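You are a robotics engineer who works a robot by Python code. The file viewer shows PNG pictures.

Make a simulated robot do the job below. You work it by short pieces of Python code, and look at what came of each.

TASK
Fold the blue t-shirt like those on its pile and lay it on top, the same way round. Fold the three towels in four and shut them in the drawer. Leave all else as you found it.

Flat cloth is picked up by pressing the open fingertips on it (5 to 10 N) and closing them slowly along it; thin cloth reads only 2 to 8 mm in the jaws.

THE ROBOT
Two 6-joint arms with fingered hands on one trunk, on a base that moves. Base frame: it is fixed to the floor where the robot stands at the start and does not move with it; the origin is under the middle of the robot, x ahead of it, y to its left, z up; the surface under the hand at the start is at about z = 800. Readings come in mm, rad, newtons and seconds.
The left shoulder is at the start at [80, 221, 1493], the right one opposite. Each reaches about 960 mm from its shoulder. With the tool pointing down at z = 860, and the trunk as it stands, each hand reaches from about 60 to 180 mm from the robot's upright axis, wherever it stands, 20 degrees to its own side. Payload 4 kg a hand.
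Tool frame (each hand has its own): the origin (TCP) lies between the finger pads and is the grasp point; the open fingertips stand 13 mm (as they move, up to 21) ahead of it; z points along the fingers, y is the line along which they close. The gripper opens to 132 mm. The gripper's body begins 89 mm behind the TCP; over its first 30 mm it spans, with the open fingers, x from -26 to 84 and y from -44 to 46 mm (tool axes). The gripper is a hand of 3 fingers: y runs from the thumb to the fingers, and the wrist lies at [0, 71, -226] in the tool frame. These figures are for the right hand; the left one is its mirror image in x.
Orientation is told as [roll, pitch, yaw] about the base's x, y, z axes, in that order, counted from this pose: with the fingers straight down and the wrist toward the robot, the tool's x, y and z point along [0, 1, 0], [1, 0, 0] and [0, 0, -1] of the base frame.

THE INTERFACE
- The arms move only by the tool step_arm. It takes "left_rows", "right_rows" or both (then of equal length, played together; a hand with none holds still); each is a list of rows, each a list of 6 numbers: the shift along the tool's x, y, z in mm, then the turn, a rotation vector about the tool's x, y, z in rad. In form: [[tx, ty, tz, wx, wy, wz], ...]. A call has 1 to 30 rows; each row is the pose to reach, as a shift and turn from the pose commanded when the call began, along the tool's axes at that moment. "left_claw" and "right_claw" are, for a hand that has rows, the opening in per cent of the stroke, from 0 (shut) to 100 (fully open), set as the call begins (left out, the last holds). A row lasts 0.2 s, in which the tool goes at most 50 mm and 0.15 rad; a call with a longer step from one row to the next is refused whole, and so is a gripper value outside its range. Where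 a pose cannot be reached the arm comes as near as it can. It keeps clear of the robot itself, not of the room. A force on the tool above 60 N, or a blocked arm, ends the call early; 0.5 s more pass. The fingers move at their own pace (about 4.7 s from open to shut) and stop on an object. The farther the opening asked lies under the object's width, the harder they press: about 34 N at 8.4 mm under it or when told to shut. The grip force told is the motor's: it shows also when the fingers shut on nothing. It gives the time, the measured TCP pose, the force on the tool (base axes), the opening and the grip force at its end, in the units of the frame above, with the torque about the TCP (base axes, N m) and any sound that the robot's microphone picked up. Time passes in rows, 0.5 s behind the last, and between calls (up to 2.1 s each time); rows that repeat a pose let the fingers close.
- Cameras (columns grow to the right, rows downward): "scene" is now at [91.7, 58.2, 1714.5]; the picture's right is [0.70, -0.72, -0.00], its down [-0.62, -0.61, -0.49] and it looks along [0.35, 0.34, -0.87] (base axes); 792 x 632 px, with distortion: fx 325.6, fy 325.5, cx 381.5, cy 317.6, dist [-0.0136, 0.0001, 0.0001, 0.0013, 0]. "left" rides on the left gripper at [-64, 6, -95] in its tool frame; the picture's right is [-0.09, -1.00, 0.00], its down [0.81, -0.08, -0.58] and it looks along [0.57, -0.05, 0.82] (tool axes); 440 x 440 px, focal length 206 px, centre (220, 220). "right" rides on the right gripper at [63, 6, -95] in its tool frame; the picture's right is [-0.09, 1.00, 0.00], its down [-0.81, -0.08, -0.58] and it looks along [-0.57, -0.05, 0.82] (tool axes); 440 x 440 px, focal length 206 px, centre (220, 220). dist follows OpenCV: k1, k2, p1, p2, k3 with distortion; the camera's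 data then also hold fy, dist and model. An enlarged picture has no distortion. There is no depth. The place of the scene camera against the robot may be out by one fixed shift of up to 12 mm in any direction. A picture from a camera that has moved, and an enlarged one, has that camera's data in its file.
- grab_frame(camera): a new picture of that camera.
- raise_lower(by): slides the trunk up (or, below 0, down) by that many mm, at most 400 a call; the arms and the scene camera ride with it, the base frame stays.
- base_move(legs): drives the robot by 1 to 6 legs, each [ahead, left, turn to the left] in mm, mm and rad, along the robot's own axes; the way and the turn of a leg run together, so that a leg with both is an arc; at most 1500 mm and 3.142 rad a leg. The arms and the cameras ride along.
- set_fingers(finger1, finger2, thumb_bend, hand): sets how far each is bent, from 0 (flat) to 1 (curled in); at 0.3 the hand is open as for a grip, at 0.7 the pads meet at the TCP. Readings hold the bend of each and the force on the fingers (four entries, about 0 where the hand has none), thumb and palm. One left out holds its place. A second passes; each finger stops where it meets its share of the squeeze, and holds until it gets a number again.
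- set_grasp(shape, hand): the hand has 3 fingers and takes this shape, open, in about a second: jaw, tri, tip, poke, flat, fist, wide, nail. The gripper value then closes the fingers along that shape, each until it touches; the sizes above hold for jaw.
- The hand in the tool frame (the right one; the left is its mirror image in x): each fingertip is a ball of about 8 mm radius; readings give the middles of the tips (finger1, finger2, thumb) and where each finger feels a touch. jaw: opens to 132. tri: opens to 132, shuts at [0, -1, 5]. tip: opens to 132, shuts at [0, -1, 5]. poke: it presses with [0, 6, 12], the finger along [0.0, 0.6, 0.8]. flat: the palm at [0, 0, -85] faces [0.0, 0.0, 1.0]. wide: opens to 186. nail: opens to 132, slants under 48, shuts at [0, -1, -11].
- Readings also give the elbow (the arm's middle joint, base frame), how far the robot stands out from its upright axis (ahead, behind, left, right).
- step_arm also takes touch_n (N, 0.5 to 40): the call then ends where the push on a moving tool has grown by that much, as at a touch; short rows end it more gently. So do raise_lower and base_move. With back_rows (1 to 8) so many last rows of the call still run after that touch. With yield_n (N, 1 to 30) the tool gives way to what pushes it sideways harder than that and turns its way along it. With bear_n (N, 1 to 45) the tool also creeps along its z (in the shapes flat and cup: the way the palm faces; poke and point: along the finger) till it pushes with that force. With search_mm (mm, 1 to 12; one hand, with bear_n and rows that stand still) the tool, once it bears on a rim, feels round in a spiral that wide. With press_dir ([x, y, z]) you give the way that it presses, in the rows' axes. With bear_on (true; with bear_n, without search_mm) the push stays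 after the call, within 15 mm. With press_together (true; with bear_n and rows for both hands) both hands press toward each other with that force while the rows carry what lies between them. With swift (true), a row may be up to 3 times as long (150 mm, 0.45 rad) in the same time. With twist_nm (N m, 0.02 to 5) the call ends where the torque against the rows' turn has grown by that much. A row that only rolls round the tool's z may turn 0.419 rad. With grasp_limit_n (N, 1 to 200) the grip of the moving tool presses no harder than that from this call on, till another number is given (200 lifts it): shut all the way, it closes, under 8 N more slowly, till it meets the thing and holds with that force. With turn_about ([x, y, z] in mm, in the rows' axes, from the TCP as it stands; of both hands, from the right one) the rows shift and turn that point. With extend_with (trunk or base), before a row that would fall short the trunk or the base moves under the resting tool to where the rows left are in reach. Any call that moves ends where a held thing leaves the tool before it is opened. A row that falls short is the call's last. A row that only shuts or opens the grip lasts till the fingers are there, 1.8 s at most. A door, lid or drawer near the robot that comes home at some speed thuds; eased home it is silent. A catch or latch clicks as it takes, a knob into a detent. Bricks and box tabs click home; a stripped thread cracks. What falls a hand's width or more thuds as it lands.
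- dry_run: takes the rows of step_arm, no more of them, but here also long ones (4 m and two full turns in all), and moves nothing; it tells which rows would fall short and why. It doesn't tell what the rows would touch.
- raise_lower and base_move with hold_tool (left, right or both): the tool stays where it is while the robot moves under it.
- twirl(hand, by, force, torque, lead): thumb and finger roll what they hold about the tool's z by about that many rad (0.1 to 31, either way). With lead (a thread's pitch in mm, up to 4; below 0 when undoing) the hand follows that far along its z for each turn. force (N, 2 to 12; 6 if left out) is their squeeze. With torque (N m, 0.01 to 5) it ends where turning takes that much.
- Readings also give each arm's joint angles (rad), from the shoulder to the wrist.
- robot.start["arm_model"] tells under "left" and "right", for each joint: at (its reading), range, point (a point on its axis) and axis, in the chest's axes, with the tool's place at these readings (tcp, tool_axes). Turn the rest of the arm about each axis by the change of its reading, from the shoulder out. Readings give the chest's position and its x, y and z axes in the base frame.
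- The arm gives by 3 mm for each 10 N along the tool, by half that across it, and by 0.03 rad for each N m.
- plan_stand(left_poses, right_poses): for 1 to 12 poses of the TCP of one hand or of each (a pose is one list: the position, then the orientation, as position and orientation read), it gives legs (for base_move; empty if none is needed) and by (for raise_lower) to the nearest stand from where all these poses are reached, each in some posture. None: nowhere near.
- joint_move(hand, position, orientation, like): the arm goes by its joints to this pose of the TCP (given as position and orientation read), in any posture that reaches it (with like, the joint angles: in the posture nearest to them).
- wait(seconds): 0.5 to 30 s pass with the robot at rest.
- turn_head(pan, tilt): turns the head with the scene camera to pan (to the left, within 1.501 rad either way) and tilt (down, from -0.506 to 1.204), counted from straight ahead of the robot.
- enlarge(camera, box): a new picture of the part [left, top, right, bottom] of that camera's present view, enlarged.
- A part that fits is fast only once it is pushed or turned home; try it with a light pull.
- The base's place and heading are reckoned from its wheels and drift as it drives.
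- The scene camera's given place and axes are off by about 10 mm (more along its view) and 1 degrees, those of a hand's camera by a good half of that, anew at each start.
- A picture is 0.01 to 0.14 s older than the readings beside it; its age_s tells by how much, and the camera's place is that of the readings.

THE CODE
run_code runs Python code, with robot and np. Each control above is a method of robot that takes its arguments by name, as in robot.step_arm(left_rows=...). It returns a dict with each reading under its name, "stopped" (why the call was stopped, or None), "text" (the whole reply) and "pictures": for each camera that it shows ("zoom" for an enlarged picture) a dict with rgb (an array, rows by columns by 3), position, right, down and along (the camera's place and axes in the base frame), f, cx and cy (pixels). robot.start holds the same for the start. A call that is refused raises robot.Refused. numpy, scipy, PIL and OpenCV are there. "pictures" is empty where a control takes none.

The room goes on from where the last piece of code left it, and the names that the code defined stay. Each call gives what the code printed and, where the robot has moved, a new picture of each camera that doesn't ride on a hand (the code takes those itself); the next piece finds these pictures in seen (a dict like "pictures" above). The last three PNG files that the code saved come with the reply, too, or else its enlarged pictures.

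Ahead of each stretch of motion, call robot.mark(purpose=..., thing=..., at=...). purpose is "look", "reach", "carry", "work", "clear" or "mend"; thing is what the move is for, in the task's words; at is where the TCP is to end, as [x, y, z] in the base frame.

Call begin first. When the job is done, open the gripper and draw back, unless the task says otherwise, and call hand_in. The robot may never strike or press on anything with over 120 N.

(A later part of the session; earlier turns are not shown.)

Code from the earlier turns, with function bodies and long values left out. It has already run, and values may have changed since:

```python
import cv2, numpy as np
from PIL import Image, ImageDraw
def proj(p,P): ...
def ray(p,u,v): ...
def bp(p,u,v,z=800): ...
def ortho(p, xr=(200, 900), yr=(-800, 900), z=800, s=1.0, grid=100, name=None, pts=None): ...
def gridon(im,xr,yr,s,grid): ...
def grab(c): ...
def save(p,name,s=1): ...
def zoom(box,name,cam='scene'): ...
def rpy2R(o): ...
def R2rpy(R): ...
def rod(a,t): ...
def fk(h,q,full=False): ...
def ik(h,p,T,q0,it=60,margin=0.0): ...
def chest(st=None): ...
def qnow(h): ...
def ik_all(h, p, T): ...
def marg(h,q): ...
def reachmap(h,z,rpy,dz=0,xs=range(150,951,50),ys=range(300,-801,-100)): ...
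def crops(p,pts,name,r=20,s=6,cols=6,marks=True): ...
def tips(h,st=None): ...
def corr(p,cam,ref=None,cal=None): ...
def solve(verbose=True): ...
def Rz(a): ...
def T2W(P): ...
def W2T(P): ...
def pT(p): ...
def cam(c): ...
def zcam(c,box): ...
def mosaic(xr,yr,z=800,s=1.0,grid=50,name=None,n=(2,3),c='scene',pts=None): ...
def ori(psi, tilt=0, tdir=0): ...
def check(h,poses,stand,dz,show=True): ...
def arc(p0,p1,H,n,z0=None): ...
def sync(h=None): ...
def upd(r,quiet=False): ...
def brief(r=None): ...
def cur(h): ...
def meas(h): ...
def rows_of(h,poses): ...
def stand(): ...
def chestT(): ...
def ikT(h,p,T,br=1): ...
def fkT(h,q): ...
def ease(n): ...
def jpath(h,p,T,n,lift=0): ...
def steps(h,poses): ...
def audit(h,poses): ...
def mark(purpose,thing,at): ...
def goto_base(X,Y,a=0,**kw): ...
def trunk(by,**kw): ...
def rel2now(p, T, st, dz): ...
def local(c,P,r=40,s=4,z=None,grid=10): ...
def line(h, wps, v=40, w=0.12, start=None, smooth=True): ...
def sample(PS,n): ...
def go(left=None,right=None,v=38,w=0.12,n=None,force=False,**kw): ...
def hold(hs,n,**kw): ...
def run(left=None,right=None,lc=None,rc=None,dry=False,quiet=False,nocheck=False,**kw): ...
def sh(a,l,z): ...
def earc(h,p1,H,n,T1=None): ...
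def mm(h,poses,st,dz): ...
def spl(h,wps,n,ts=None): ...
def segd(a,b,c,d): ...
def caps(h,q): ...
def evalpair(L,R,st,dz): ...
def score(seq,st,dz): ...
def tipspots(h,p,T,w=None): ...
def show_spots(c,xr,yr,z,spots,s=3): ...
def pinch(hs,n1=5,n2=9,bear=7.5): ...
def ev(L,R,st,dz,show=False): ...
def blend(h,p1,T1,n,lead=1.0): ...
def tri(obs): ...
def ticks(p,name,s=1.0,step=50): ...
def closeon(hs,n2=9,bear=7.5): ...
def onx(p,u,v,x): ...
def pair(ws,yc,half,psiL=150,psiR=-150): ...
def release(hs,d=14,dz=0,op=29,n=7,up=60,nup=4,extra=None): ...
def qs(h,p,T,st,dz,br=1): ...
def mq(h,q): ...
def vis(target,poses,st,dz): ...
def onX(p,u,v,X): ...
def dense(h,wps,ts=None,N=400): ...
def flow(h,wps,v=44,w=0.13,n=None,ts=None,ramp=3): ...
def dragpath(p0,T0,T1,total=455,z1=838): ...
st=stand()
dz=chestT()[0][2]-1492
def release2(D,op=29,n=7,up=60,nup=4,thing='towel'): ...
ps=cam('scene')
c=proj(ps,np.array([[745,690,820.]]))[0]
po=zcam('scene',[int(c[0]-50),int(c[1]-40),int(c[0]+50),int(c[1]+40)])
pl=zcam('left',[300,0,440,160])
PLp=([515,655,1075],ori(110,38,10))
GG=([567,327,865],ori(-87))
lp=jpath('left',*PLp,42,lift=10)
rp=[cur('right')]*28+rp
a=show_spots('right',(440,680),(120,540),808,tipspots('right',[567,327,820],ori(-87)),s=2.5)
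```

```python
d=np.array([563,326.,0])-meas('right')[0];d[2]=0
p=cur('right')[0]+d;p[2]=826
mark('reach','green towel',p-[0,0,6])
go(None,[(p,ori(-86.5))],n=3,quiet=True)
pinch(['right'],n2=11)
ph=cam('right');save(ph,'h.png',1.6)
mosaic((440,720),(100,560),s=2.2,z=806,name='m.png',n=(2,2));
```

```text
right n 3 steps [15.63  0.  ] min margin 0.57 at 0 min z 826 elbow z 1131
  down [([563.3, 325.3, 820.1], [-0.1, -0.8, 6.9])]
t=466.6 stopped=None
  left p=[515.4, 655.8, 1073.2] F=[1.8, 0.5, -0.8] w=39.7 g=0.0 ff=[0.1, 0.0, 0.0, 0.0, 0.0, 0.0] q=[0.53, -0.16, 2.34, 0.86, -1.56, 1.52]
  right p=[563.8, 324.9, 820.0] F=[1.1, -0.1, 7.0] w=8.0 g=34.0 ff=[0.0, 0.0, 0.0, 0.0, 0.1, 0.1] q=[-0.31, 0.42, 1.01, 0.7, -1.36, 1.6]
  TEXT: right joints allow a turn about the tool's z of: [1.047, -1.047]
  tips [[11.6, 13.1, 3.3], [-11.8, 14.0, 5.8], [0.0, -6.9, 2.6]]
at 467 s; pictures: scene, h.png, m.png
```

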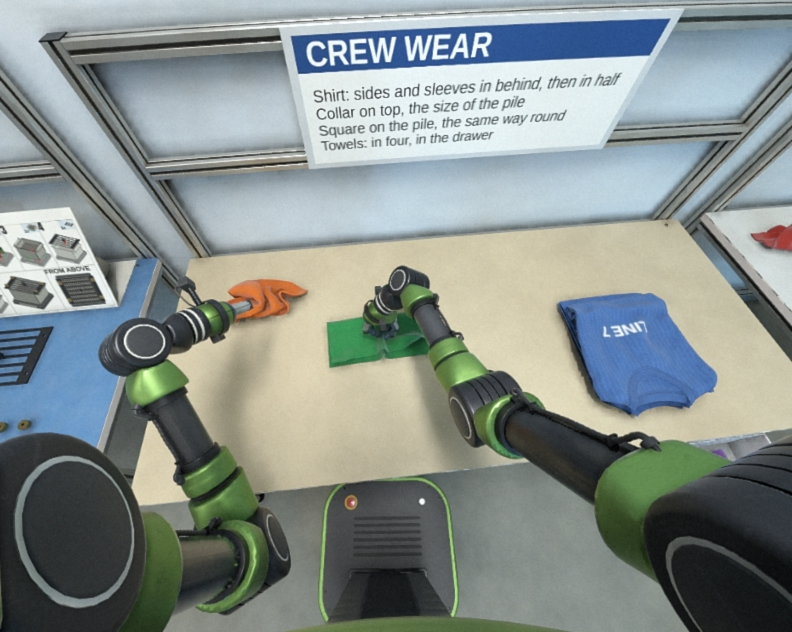

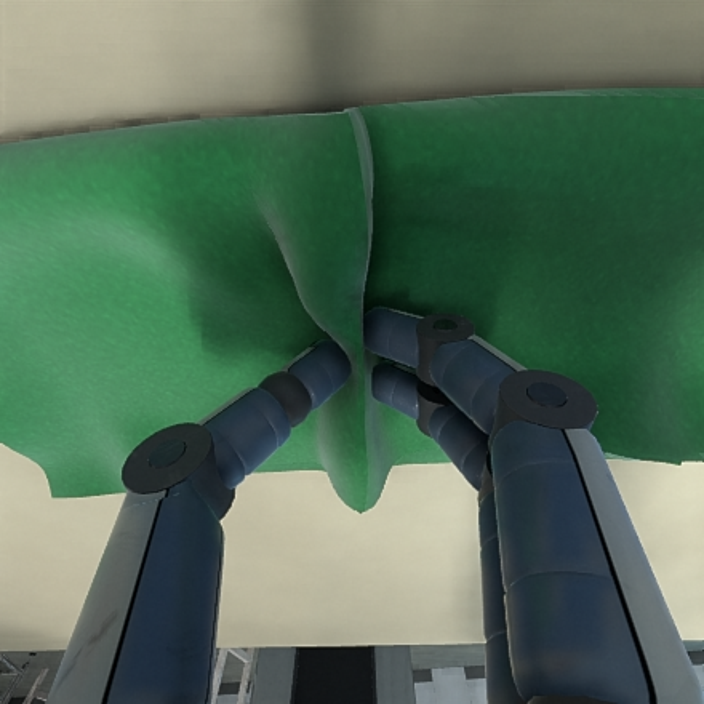

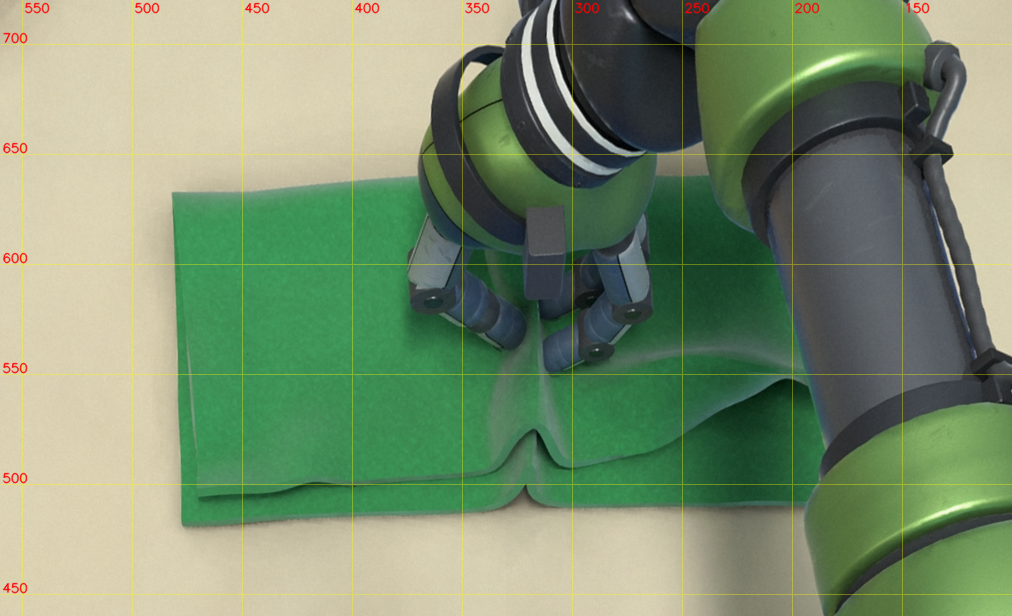

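```python
p,T=cur('right')
mark('carry','green towel',p+[0,0,280])
rp=flow('right',[(p+[0,0,80],T),(p+[0,-5,158],T)],v=26);audit('right',rp)
run(None,rp,quiet=True)
trunk(120)
ps=cam('scene');c=proj(ps,np.array([meas('right')[0]-[0,0,90]]))[0];ps=zcam('scene',[int(c[0]-70),int(c[1]-56),int(c[0]+70),int(c[1]+56)]);save(ps,'z.png',1.3)
ph=cam('right');save(ph,'h.png',1.6)
pl=cam('left');save(pl,'l.png',1.6)
```

```text
right n 9 steps [24.34  0.  ] min margin 0.29 at 8 min z 824 elbow z 1128
t=471.2 stopped=None
  left p=[516.0, 655.5, 1192.0] F=[1.7, 0.4, -1.0] w=39.7 g=0.0 ff=[0.1, 0.0, 0.0, 0.0, 0.0, 0.0] q=[0.53, -0.16, 2.34, 0.86, -1.56, 1.52]
  right p=[563.5, 320.6, 1093.9] F=[0.1, 0.1, -0.3] w=7.7 g=33.7 ff=[0.0, 0.0, 0.1, 0.0, 0.1, 0.0] q=[-0.31, 0.41, 1.48, 0.7, -1.72, 1.89]
at 472 s; pictures: scene, z.png, h.png, l.png
```

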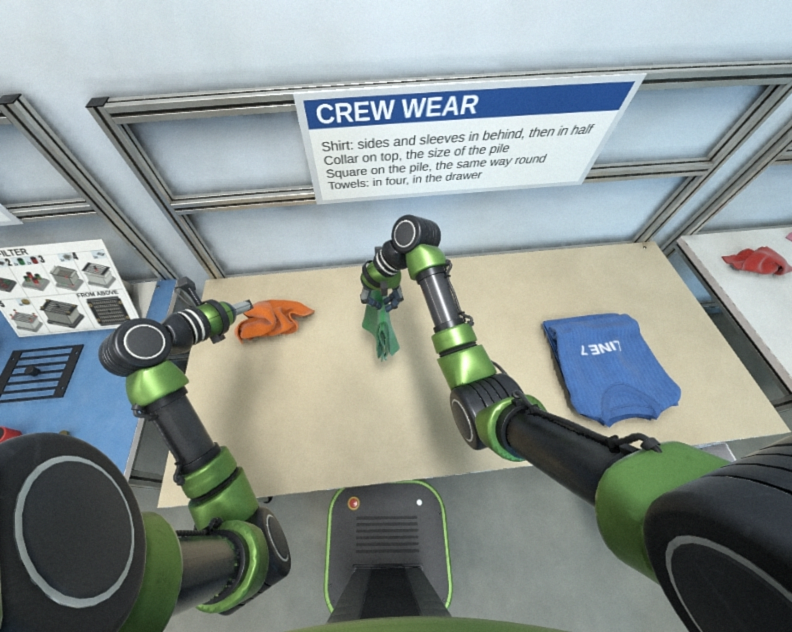

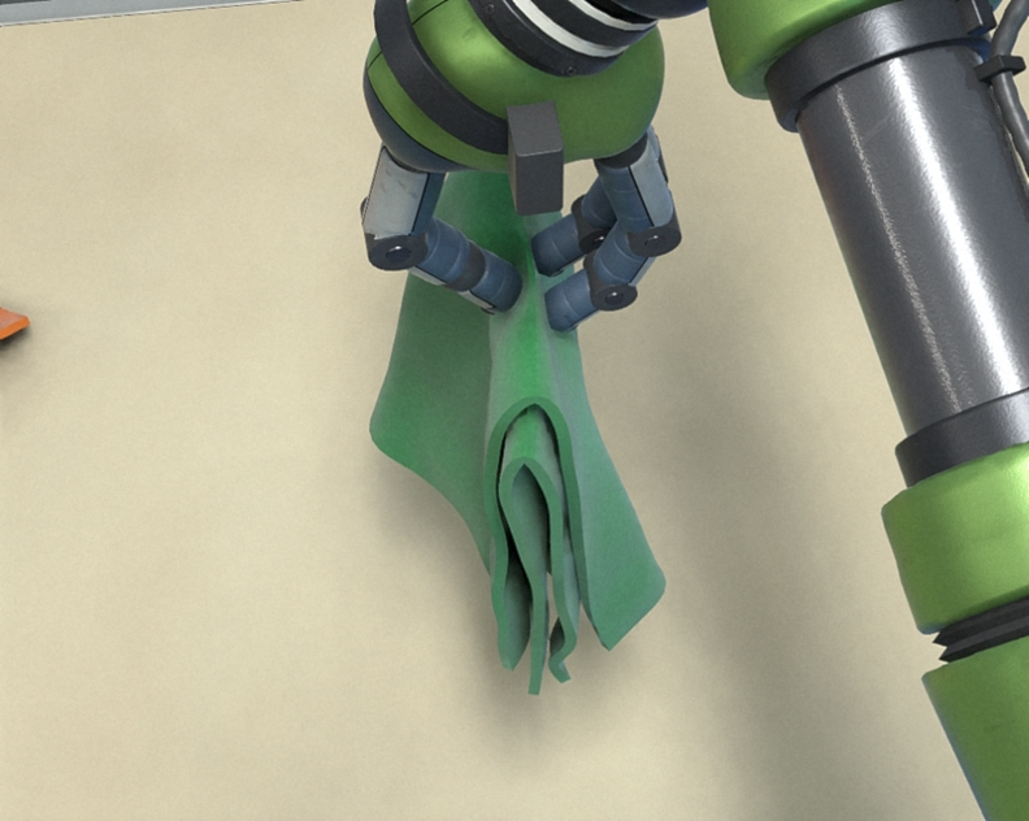

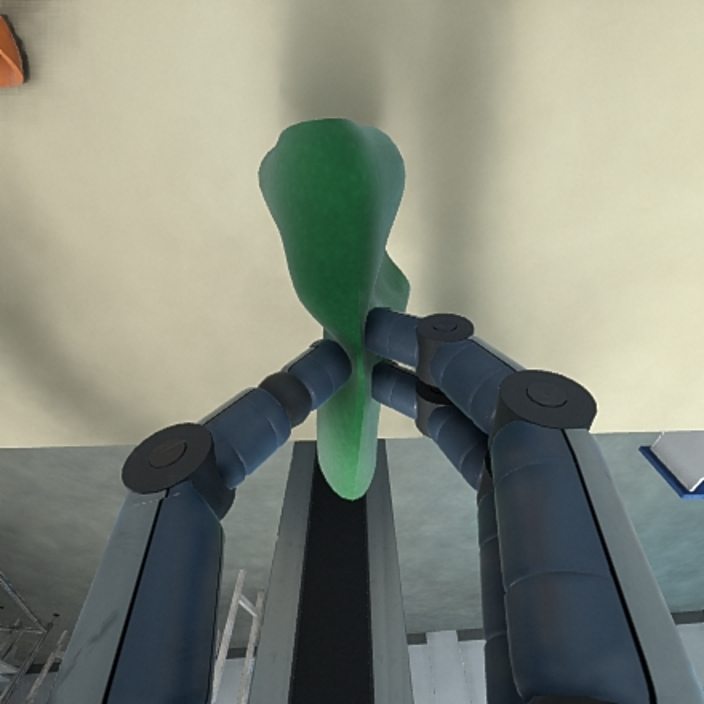

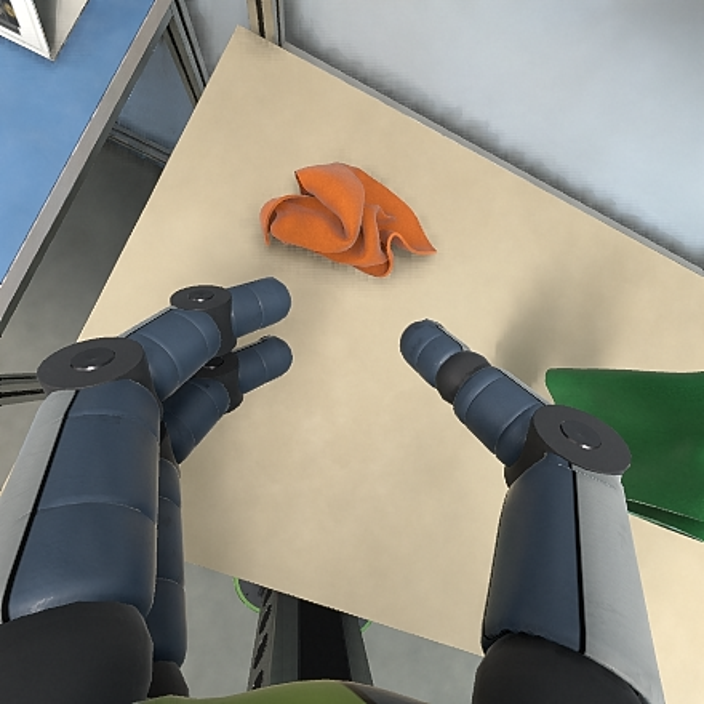

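```python
plo=zcam('left',[155,75,285,205]);ticks(plo,'l.png',2.4)
mark('carry','green towel',[500,-160,1094])
goto_base(10,110,-0.6)
upd(robot.turn_head(pan=-0.45,tilt=1.1),True)
ps=cam('scene');c=proj(ps,np.array([[40,-540,700.]]))[0]
pz=zcam('scene',[int(c[0]-75),int(c[1]-65),int(c[0]+75),int(c[1]+65)]);ticks(pz,'z.png',1.5)
```

```text
t=475.9 stopped=None
  left p=[594.2, 93.2, 1192.5] F=[1.7, -0.5, -0.4] w=39.7 g=0.1 ff=[0.1, 0.0, 0.1, 0.0, 0.0, 0.0] q=[0.53, -0.16, 2.34, 0.86, -1.56, 1.52]
  right p=[472.1, -222.5, 1094.8] F=[0.1, 0.1, -0.4] w=7.4 g=34.0 ff=[0.0, 0.1, 0.0, 0.1, 0.0, 0.0] q=[-0.31, 0.41, 1.48, 0.7, -1.73, 1.89]
  stand [ 5.33 95.15 -0.61]
at 477 s; pictures: scene, l.png, z.png
```

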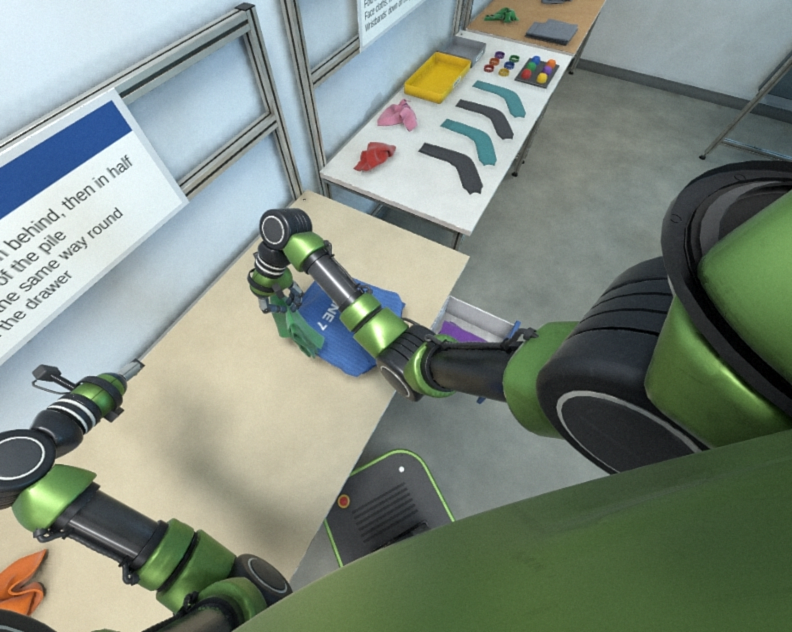

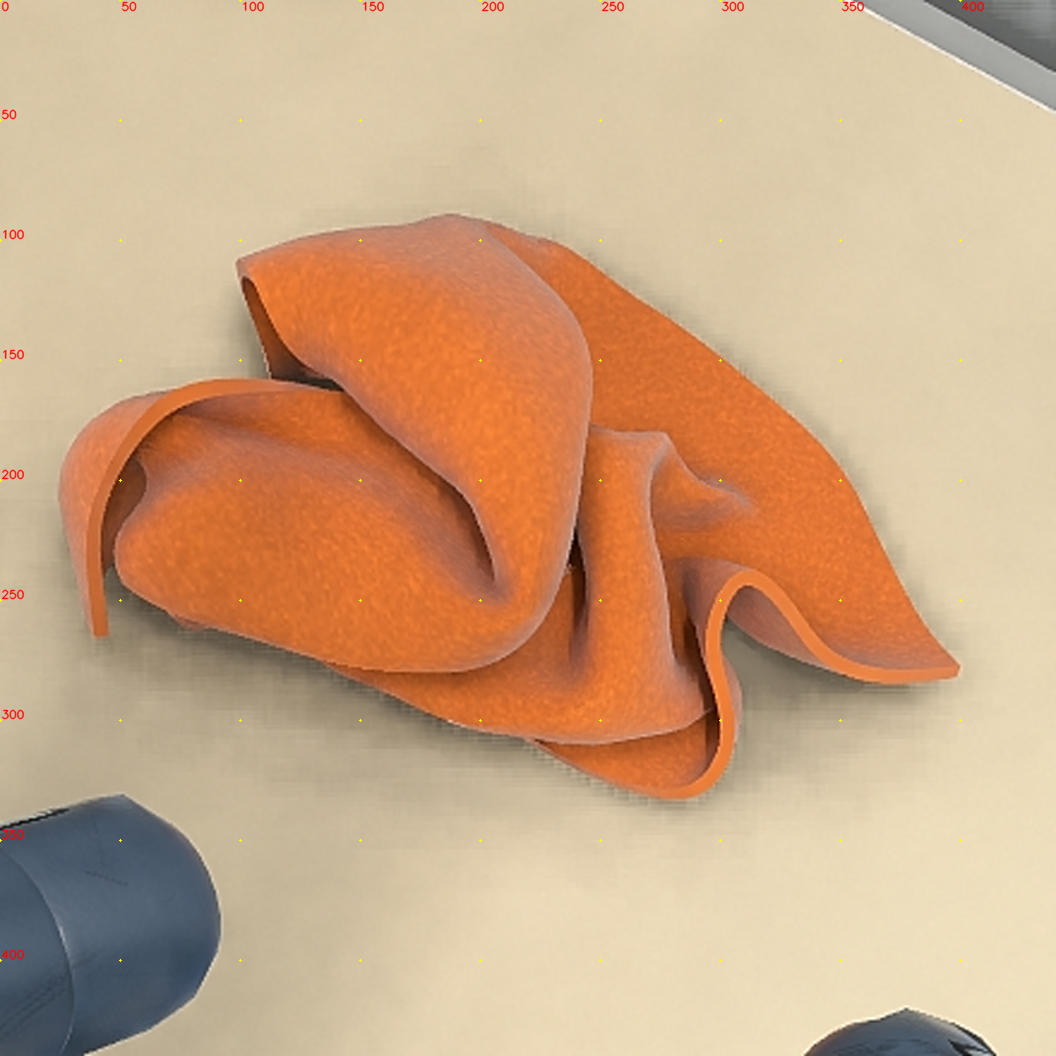

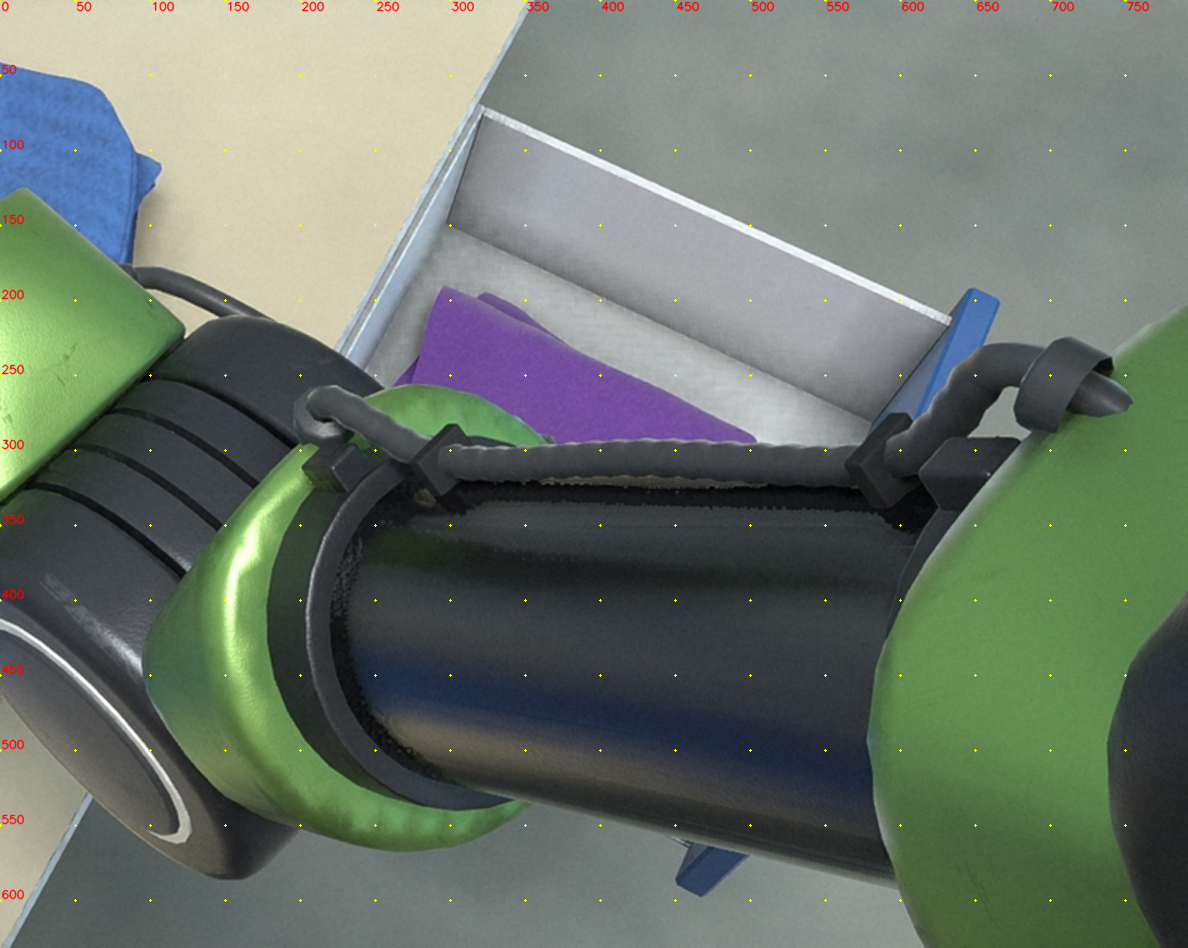

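```python
print('rim 750 (was [162,-681],[-84,-673])',[np.round(bp(pz,u,v,750)[:2]).tolist() for u,v in[(322,75),(632,214)]])
print('front top (was [-86,-682],[-99,-681])',[np.round(bp(pz,u,v,769)[:2]).tolist() for u,v in[(648,192),(666,202)]])
print('front bottom (was [-80,-398],[-95,-397])',[np.round(bp(pz,u,v,625)[:2]).tolist() for u,v in[(451,588),(467,597)]])
print('floor 640 (was [159,-675])',np.round(bp(pz,298,148,640)),'edge',[np.round(bp(pz,u,v,802)[:2]).tolist() for u,v in[(0,627),(345,8)]])
for n,a,b in[('O1',(779,274),(398,280)),('O2',(149,549),(42,264)),('loop',(572,281),(312,241)),('fold',(148,283),(101,110)),('O2wall',(101,430),(45,205)),('O2wall2',(135,360),(75,168)),('nose',(622,445),(298,318)),('O1 edge',(690,308),(365,281))]:
    print(n,tri([(po,a),(plo,b)]))
```

```text
rim 750 (was [162,-681],[-84,-673]) [[166.0, -676.0], [-79.0, -673.0]]
front top (was [-86,-682],[-99,-681]) [[-81.0, -683.0], [-95.0, -681.0]]
front bottom (was [-80,-398],[-95,-397]) [[-77.0, -397.0], [-89.0, -396.0]]
floor 640 (was [159,-675]) [ 166. -674.  640.] edge [[179.0, -181.0], [170.0, -705.0]]
O1 (array([740.42, 536.95, 827.8 ]), [2.4, 2.4])
O2 (array([639.35, 771.23, 831.55]), [0.1, 0.1])
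loop (array([723.74, 610.74, 858.34]), [2.2, 2.2])
fold (array([730.99, 766.24, 875.23]), [0.3, 0.3])
O2wall (array([659.29, 771.42, 882.46]), [1.3, 1.3])
O2wall2 (array([688.51, 763.68, 882.56]), [2.1, 2.1])
nose (array([680.63, 597.53, 815.99]), [4.8, 4.8])
O1 edge (array([716.18, 566.16, 848.27]), [0.8, 0.8])
at 477 s; pictures: none, as the robot has not moved
```

```python
st=stand();dz=chestT()[0][2]-1492
W=[([330,-420,1112],ori(-150)),([121,-534,1110],ori(180))]
rp=flow('right',W,v=30,w=0.08,ramp=6);m=audit('right',rp)
print([round(float(mq('right',qs('right',p,ori(180),st,dz-220))),2) for p in([121,-534,890],[-24,-534,690])])
if m>0.03:
    mark('carry','green towel',W[-1][0])
    run(None,rp,quiet=True)
    mark('carry','green towel',np.array(W[-1][0])-[0,0,220])
    trunk(-220)
    ph=cam('right');save(ph,'h.png',2)
    ps=cam('scene');c=proj(ps,np.array([[40,-540,730.]]))[0]
    pz=zcam('scene',[int(c[0]-90),int(c[1]-85),int(c[0]+90),int(c[1]+65)]);ticks(pz,'z.png',1.5)
```

```text
right n 22 steps [29.43  0.08] min margin 0.24 at 21 min z 1095 elbow z 1213
[0.24, 0.46]
t=486.1 stopped=None
  left p=[593.4, 91.0, 974.0] F=[1.5, -0.2, -0.3] w=39.7 g=0.0 ff=[0.0, 0.0, 0.1, 0.1, 0.0, 0.0] q=[0.53, -0.16, 2.34, 0.86, -1.56, 1.52]
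  right p=[120.9, -534.6, 890.0] F=[0.1, -0.5, 0.0] w=7.0 g=34.6 ff=[0.0, 0.0, 0.2, 0.1, 0.0, 0.0] q=[0.7, 0.16, 1.89, 0.69, -1.78, 2.07]
at 487 s; pictures: scene, h.png, z.png
```

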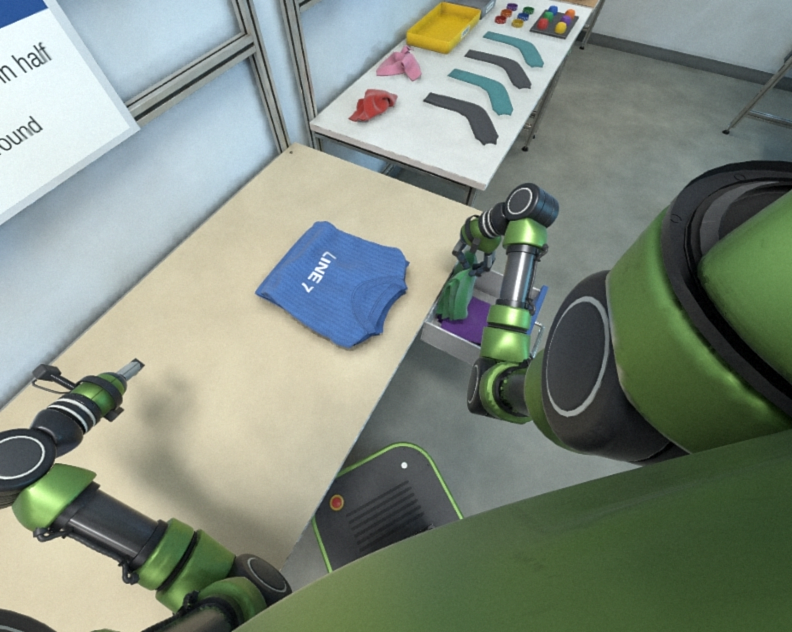

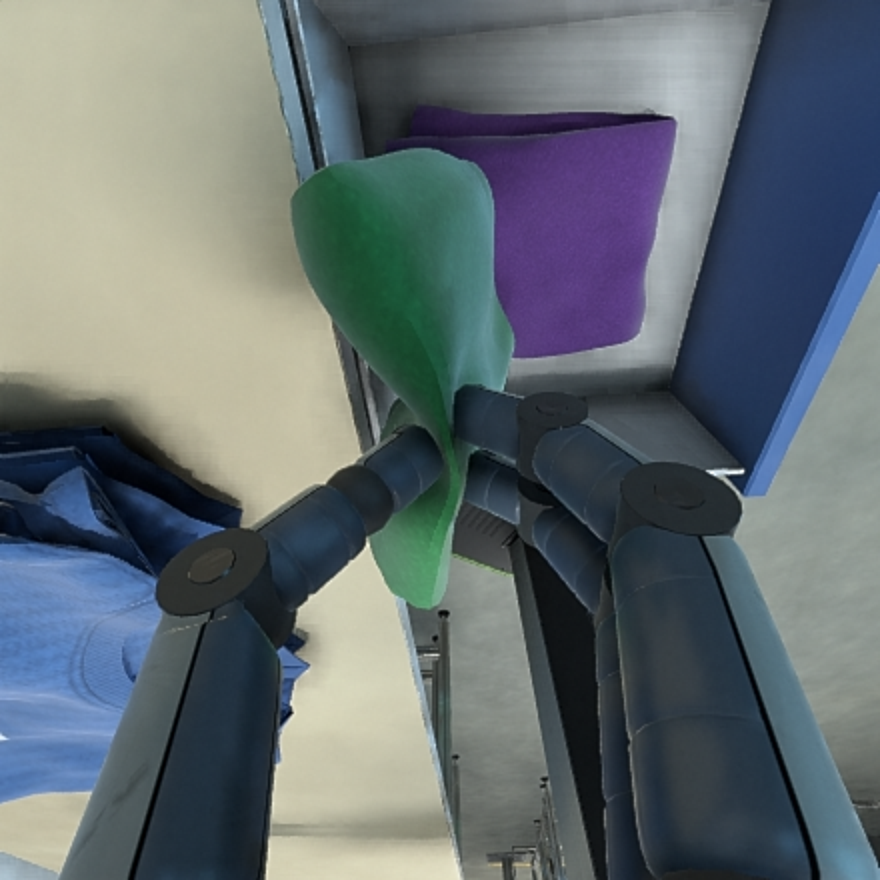

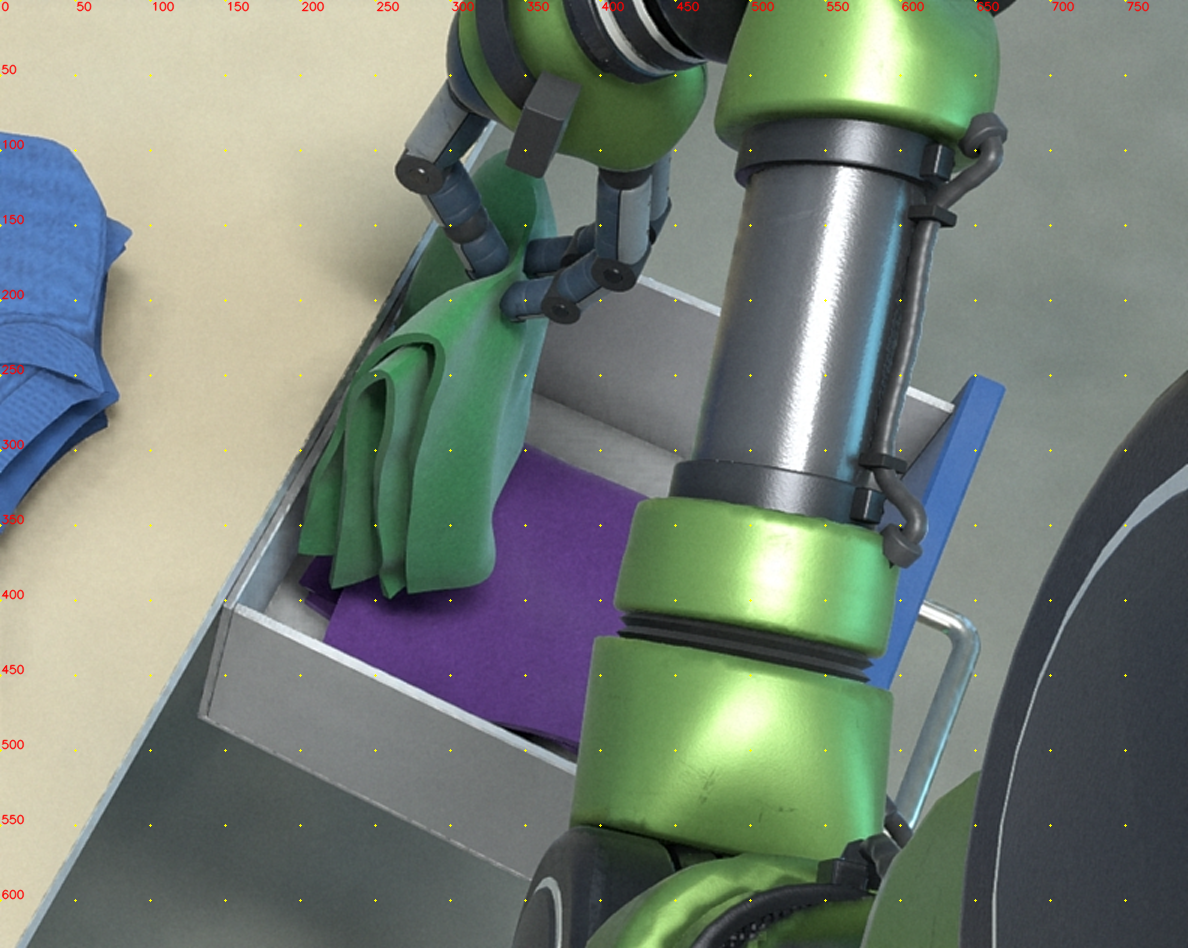

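```python
T=ori(180)
W=[([146,-534,872],T),([149,-534,850],T),([122,-534,829],T),([68,-534,791],T),([18,-534,748],T),([-14,-534,714],T),([-25,-534,698],T)]
rp=flow('right',W,v=16,ramp=3);m=audit('right',rp)
mark('carry','green towel',W[-1][0])
run(None,rp)
ph=cam('right');save(ph,'h.png',2)
pz=zcam('scene',[int(c[0]-90),int(c[1]-75),int(c[0]+90),int(c[1]+75)]);ticks(pz,'z.png',1.5)
```

```text
right n 21 steps [15.55  0.  ] min margin 0.24 at 0 min z 698 elbow z 984
t=491.3 stopped=None
  left p=[593.1, 91.3, 972.9] F=[1.4, -0.1, -0.2] w=39.7 g=0.0 ff=[0.1, 0.0, 0.1, 0.0, 0.1, 0.1] q=[0.53, -0.16, 2.34, 0.86, -1.56, 1.52]
  right p=[-24.9, -534.5, 697.1] F=[0.7, -0.4, 1.4] w=7.0 g=34.3 ff=[0.0, 0.1, 0.0, 0.0, 0.1, 0.1] q=[1.06, 0.08, 1.42, 0.7, -1.58, 1.45]
  TEXT: right joints allow a turn about the tool's z of: [1.396, -0.873]
at 492 s; pictures: scene, h.png, z.png
```

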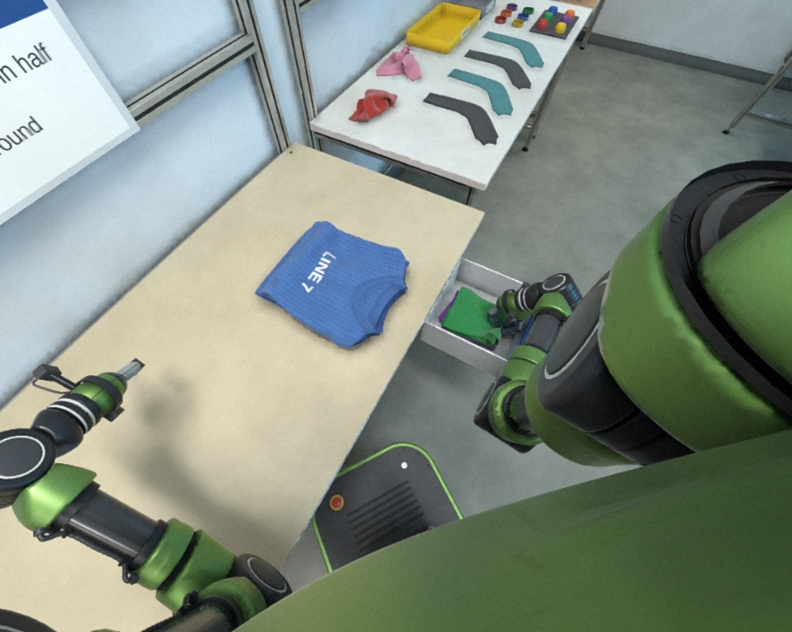

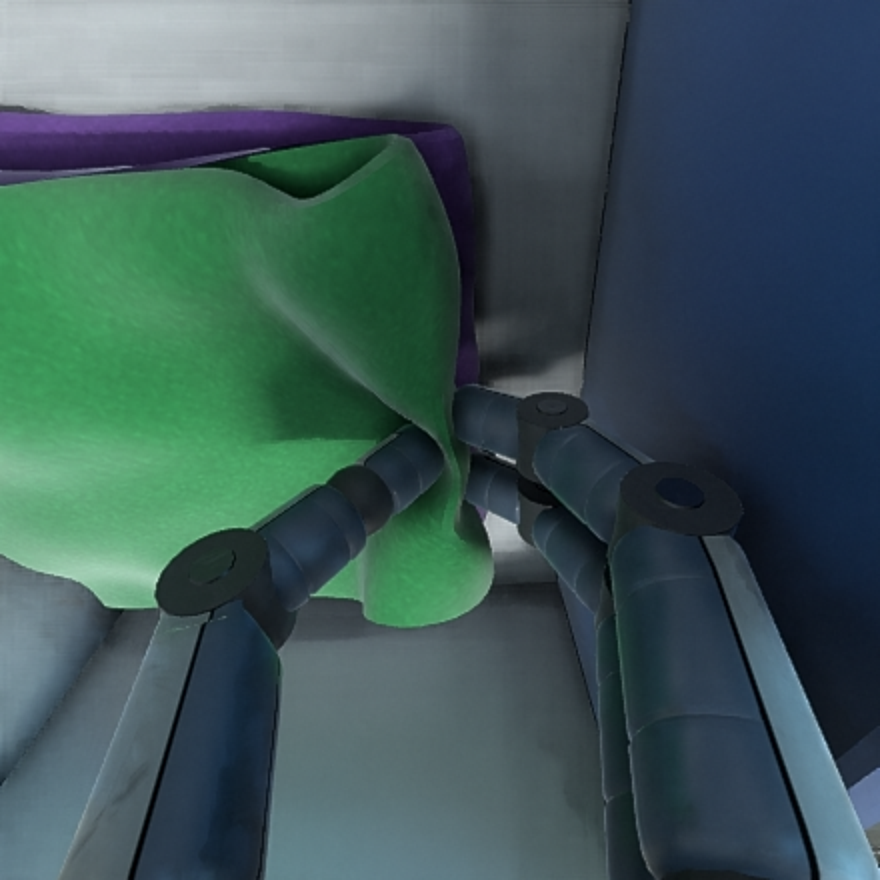

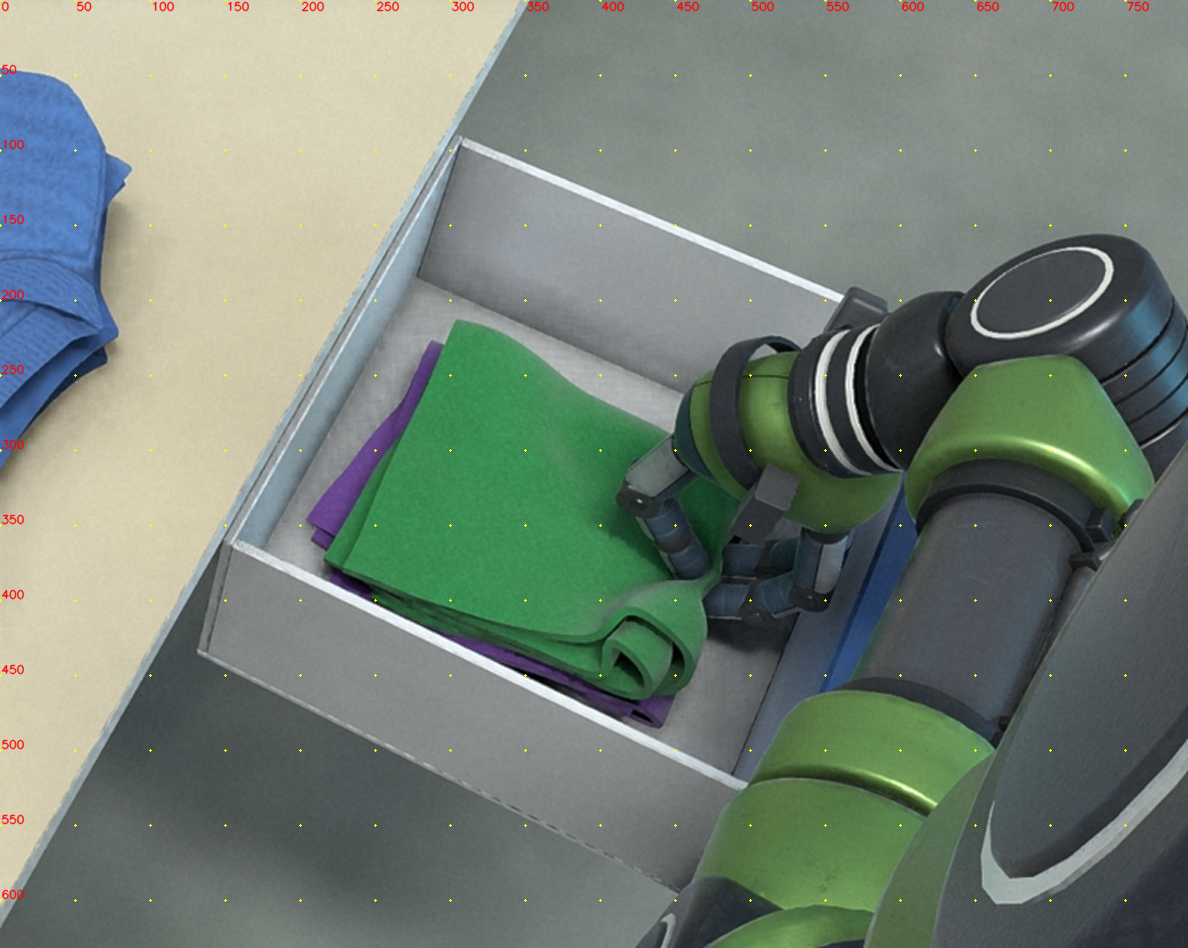

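```python
T=ori(180);p=cur('right')[0]
mark('clear','green towel',p+[40,14,170])
P=[(p+[-1,0,0],T),(p+[0,0,0],T),(p+[1,0,0],T),(p+[2,0,2],T),(p+[2,0,10],T),(p+[3,0,28],T),(p+[7,0,58],T),(p+[14,0,92],T),(p+[24,3,126],T),(p+[34,8,154],T),(p+[40,14,170],T)]
audit('right',P)
run(None,P,rc=19)
ph=cam('right');save(ph,'h.png',2)
pz=zcam('scene',[int(c[0]-70),int(c[1]-55),int(c[0]+70),int(c[1]+65)]);ticks(pz,'z.png',1.5)
o=ortho(ph,(-110,190),(-690,-380),680,3,0);Image.fromarray(gridon(o,(-110,190),(-690,-380),3,50)).save('o.png')
```

```text
right n 11 steps [35.57  0.  ] min margin 0.12 at 10 min z 698 elbow z 985
t=494.4 stopped=None
  left p=[593.1, 91.2, 972.9] F=[1.5, -0.3, -0.3] w=39.7 g=0.1 ff=[0.1, 0.0, 0.0, 0.0, 0.0, 0.0] q=[0.53, -0.16, 2.34, 0.86, -1.56, 1.52]
  right p=[14.8, -519.8, 867.1] F=[0.2, 0.0, 0.0] w=24.0 g=0.1 ff=[0.0, 0.0, 0.0, 0.0, 0.1, 0.1] q=[0.96, 0.06, 1.94, 0.74, -1.89, 1.86]
  TEXT: right joints allow a turn about the tool's z of: [1.222, -0.175]
at 494 s; pictures: scene, h.png, z.png, o.png
```

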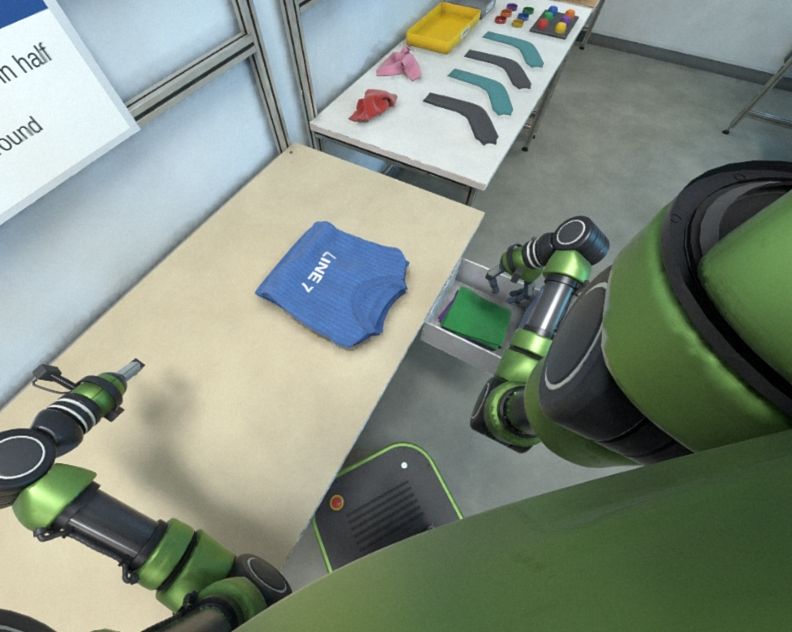

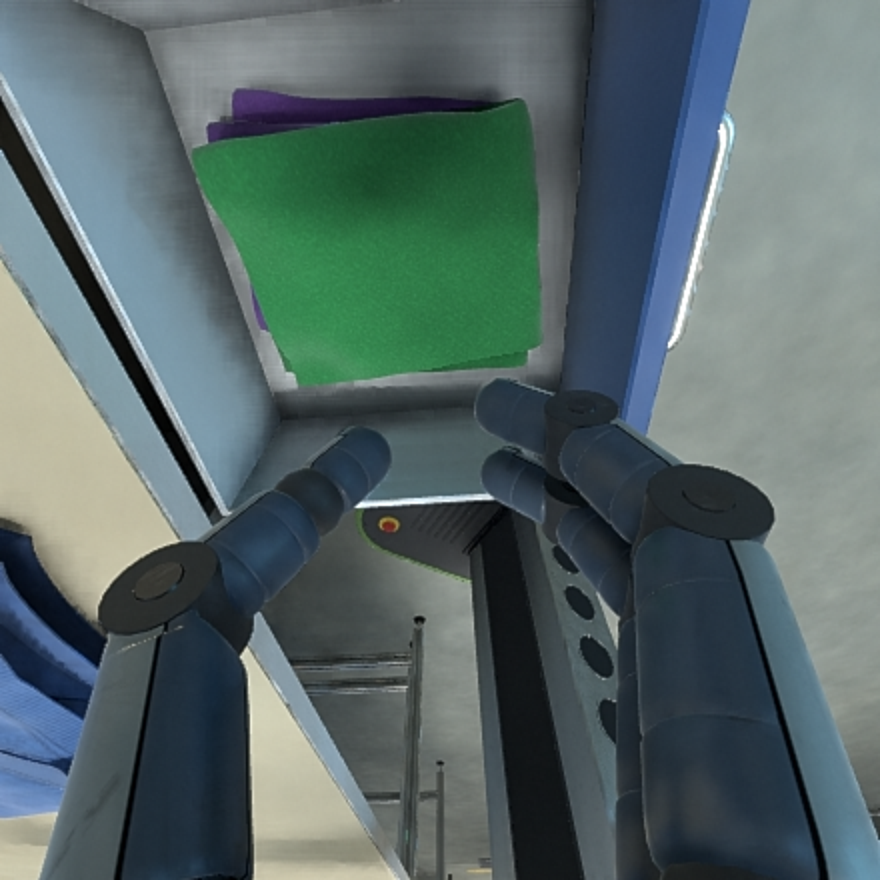

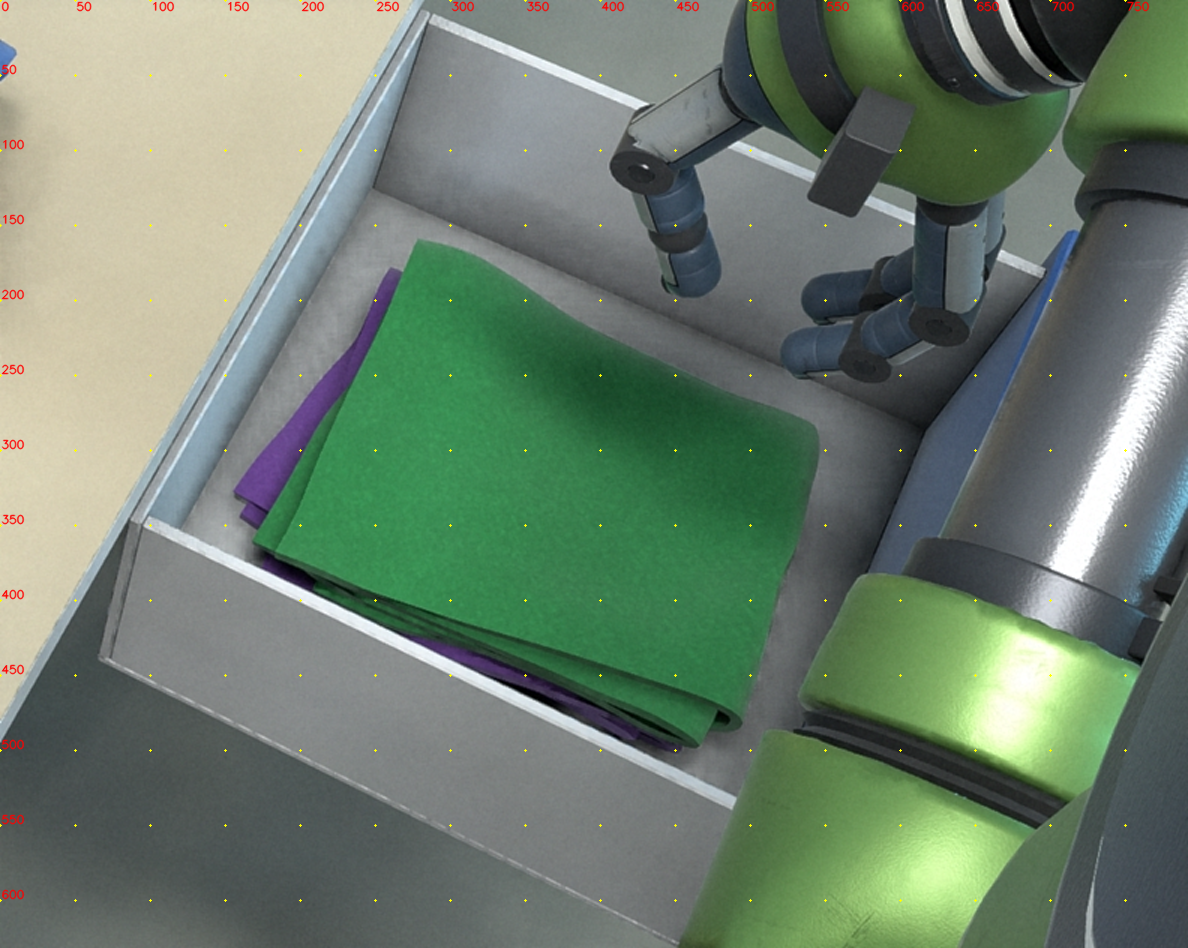

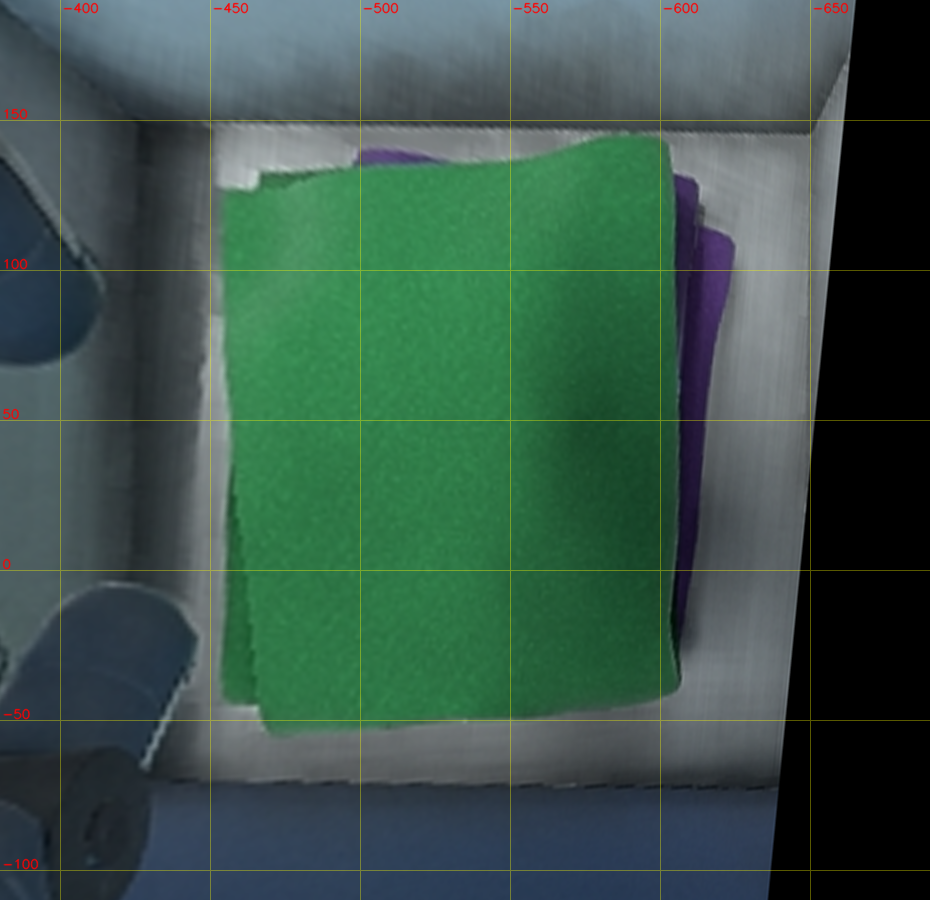

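```python
mark('reach','orange towel',[440,30,962])
trunk(95)
goto_base(80,540,0)
upd(robot.turn_head(pan=0.1,tilt=1.05),True)
print(stand(),meas('left')[0],meas('right')[0],chestT()[0])
ps=cam('scene');c=proj(ps,np.array([[735,670,830.]]))[0]
po=zcam('scene',[int(c[0]-62),int(c[1]-50),int(c[0]+62),int(c[1]+50)]);ticks(po,'z.png',1.8)
pl=cam('left');save(pl,'l.png',2)
```

```text
t=496.0 stopped=None
  left p=[592.8, 91.6, 1067.1] F=[1.9, -0.6, -1.2] w=39.7 g=0.0 ff=[0.1, 0.1, 0.1, 0.0, 0.1, 0.0] q=[0.53, -0.16, 2.33, 0.86, -1.56, 1.52]
  right p=[14.8, -519.9, 961.1] F=[0.1, -0.3, 0.2] w=24.0 g=0.1 ff=[0.0, 0.1, 0.0, 0.1, 0.1, 0.0] q=[0.96, 0.06, 1.93, 0.75, -1.89, 1.86]
t=499.0 stopped=None
  left p=[564.7, 876.1, 1068.3] F=[1.3, 0.9, -0.8] w=39.7 g=0.1 ff=[0.1, 0.1, 0.0, 0.1, 0.1, 0.1] q=[0.53, -0.16, 2.34, 0.86, -1.56, 1.52]
  right p=[450.5, 42.5, 960.7] F=[0.9, 0.5, 0.1] w=24.0 g=0.0 ff=[0.0, 0.0, 0.1, 0.0, 0.1, 0.1] q=[0.96, 0.07, 1.94, 0.75, -1.89, 1.86]
  stand [ 80.86 538.59   0.01]
[ 80.72 539.11   0.01] [ 563.89  878.21 1067.9 ] [449.77  44.58 961.8 ] [  83.27  539.41 1451.6 ]
at 500 s; pictures: scene, z.png, l.png
```

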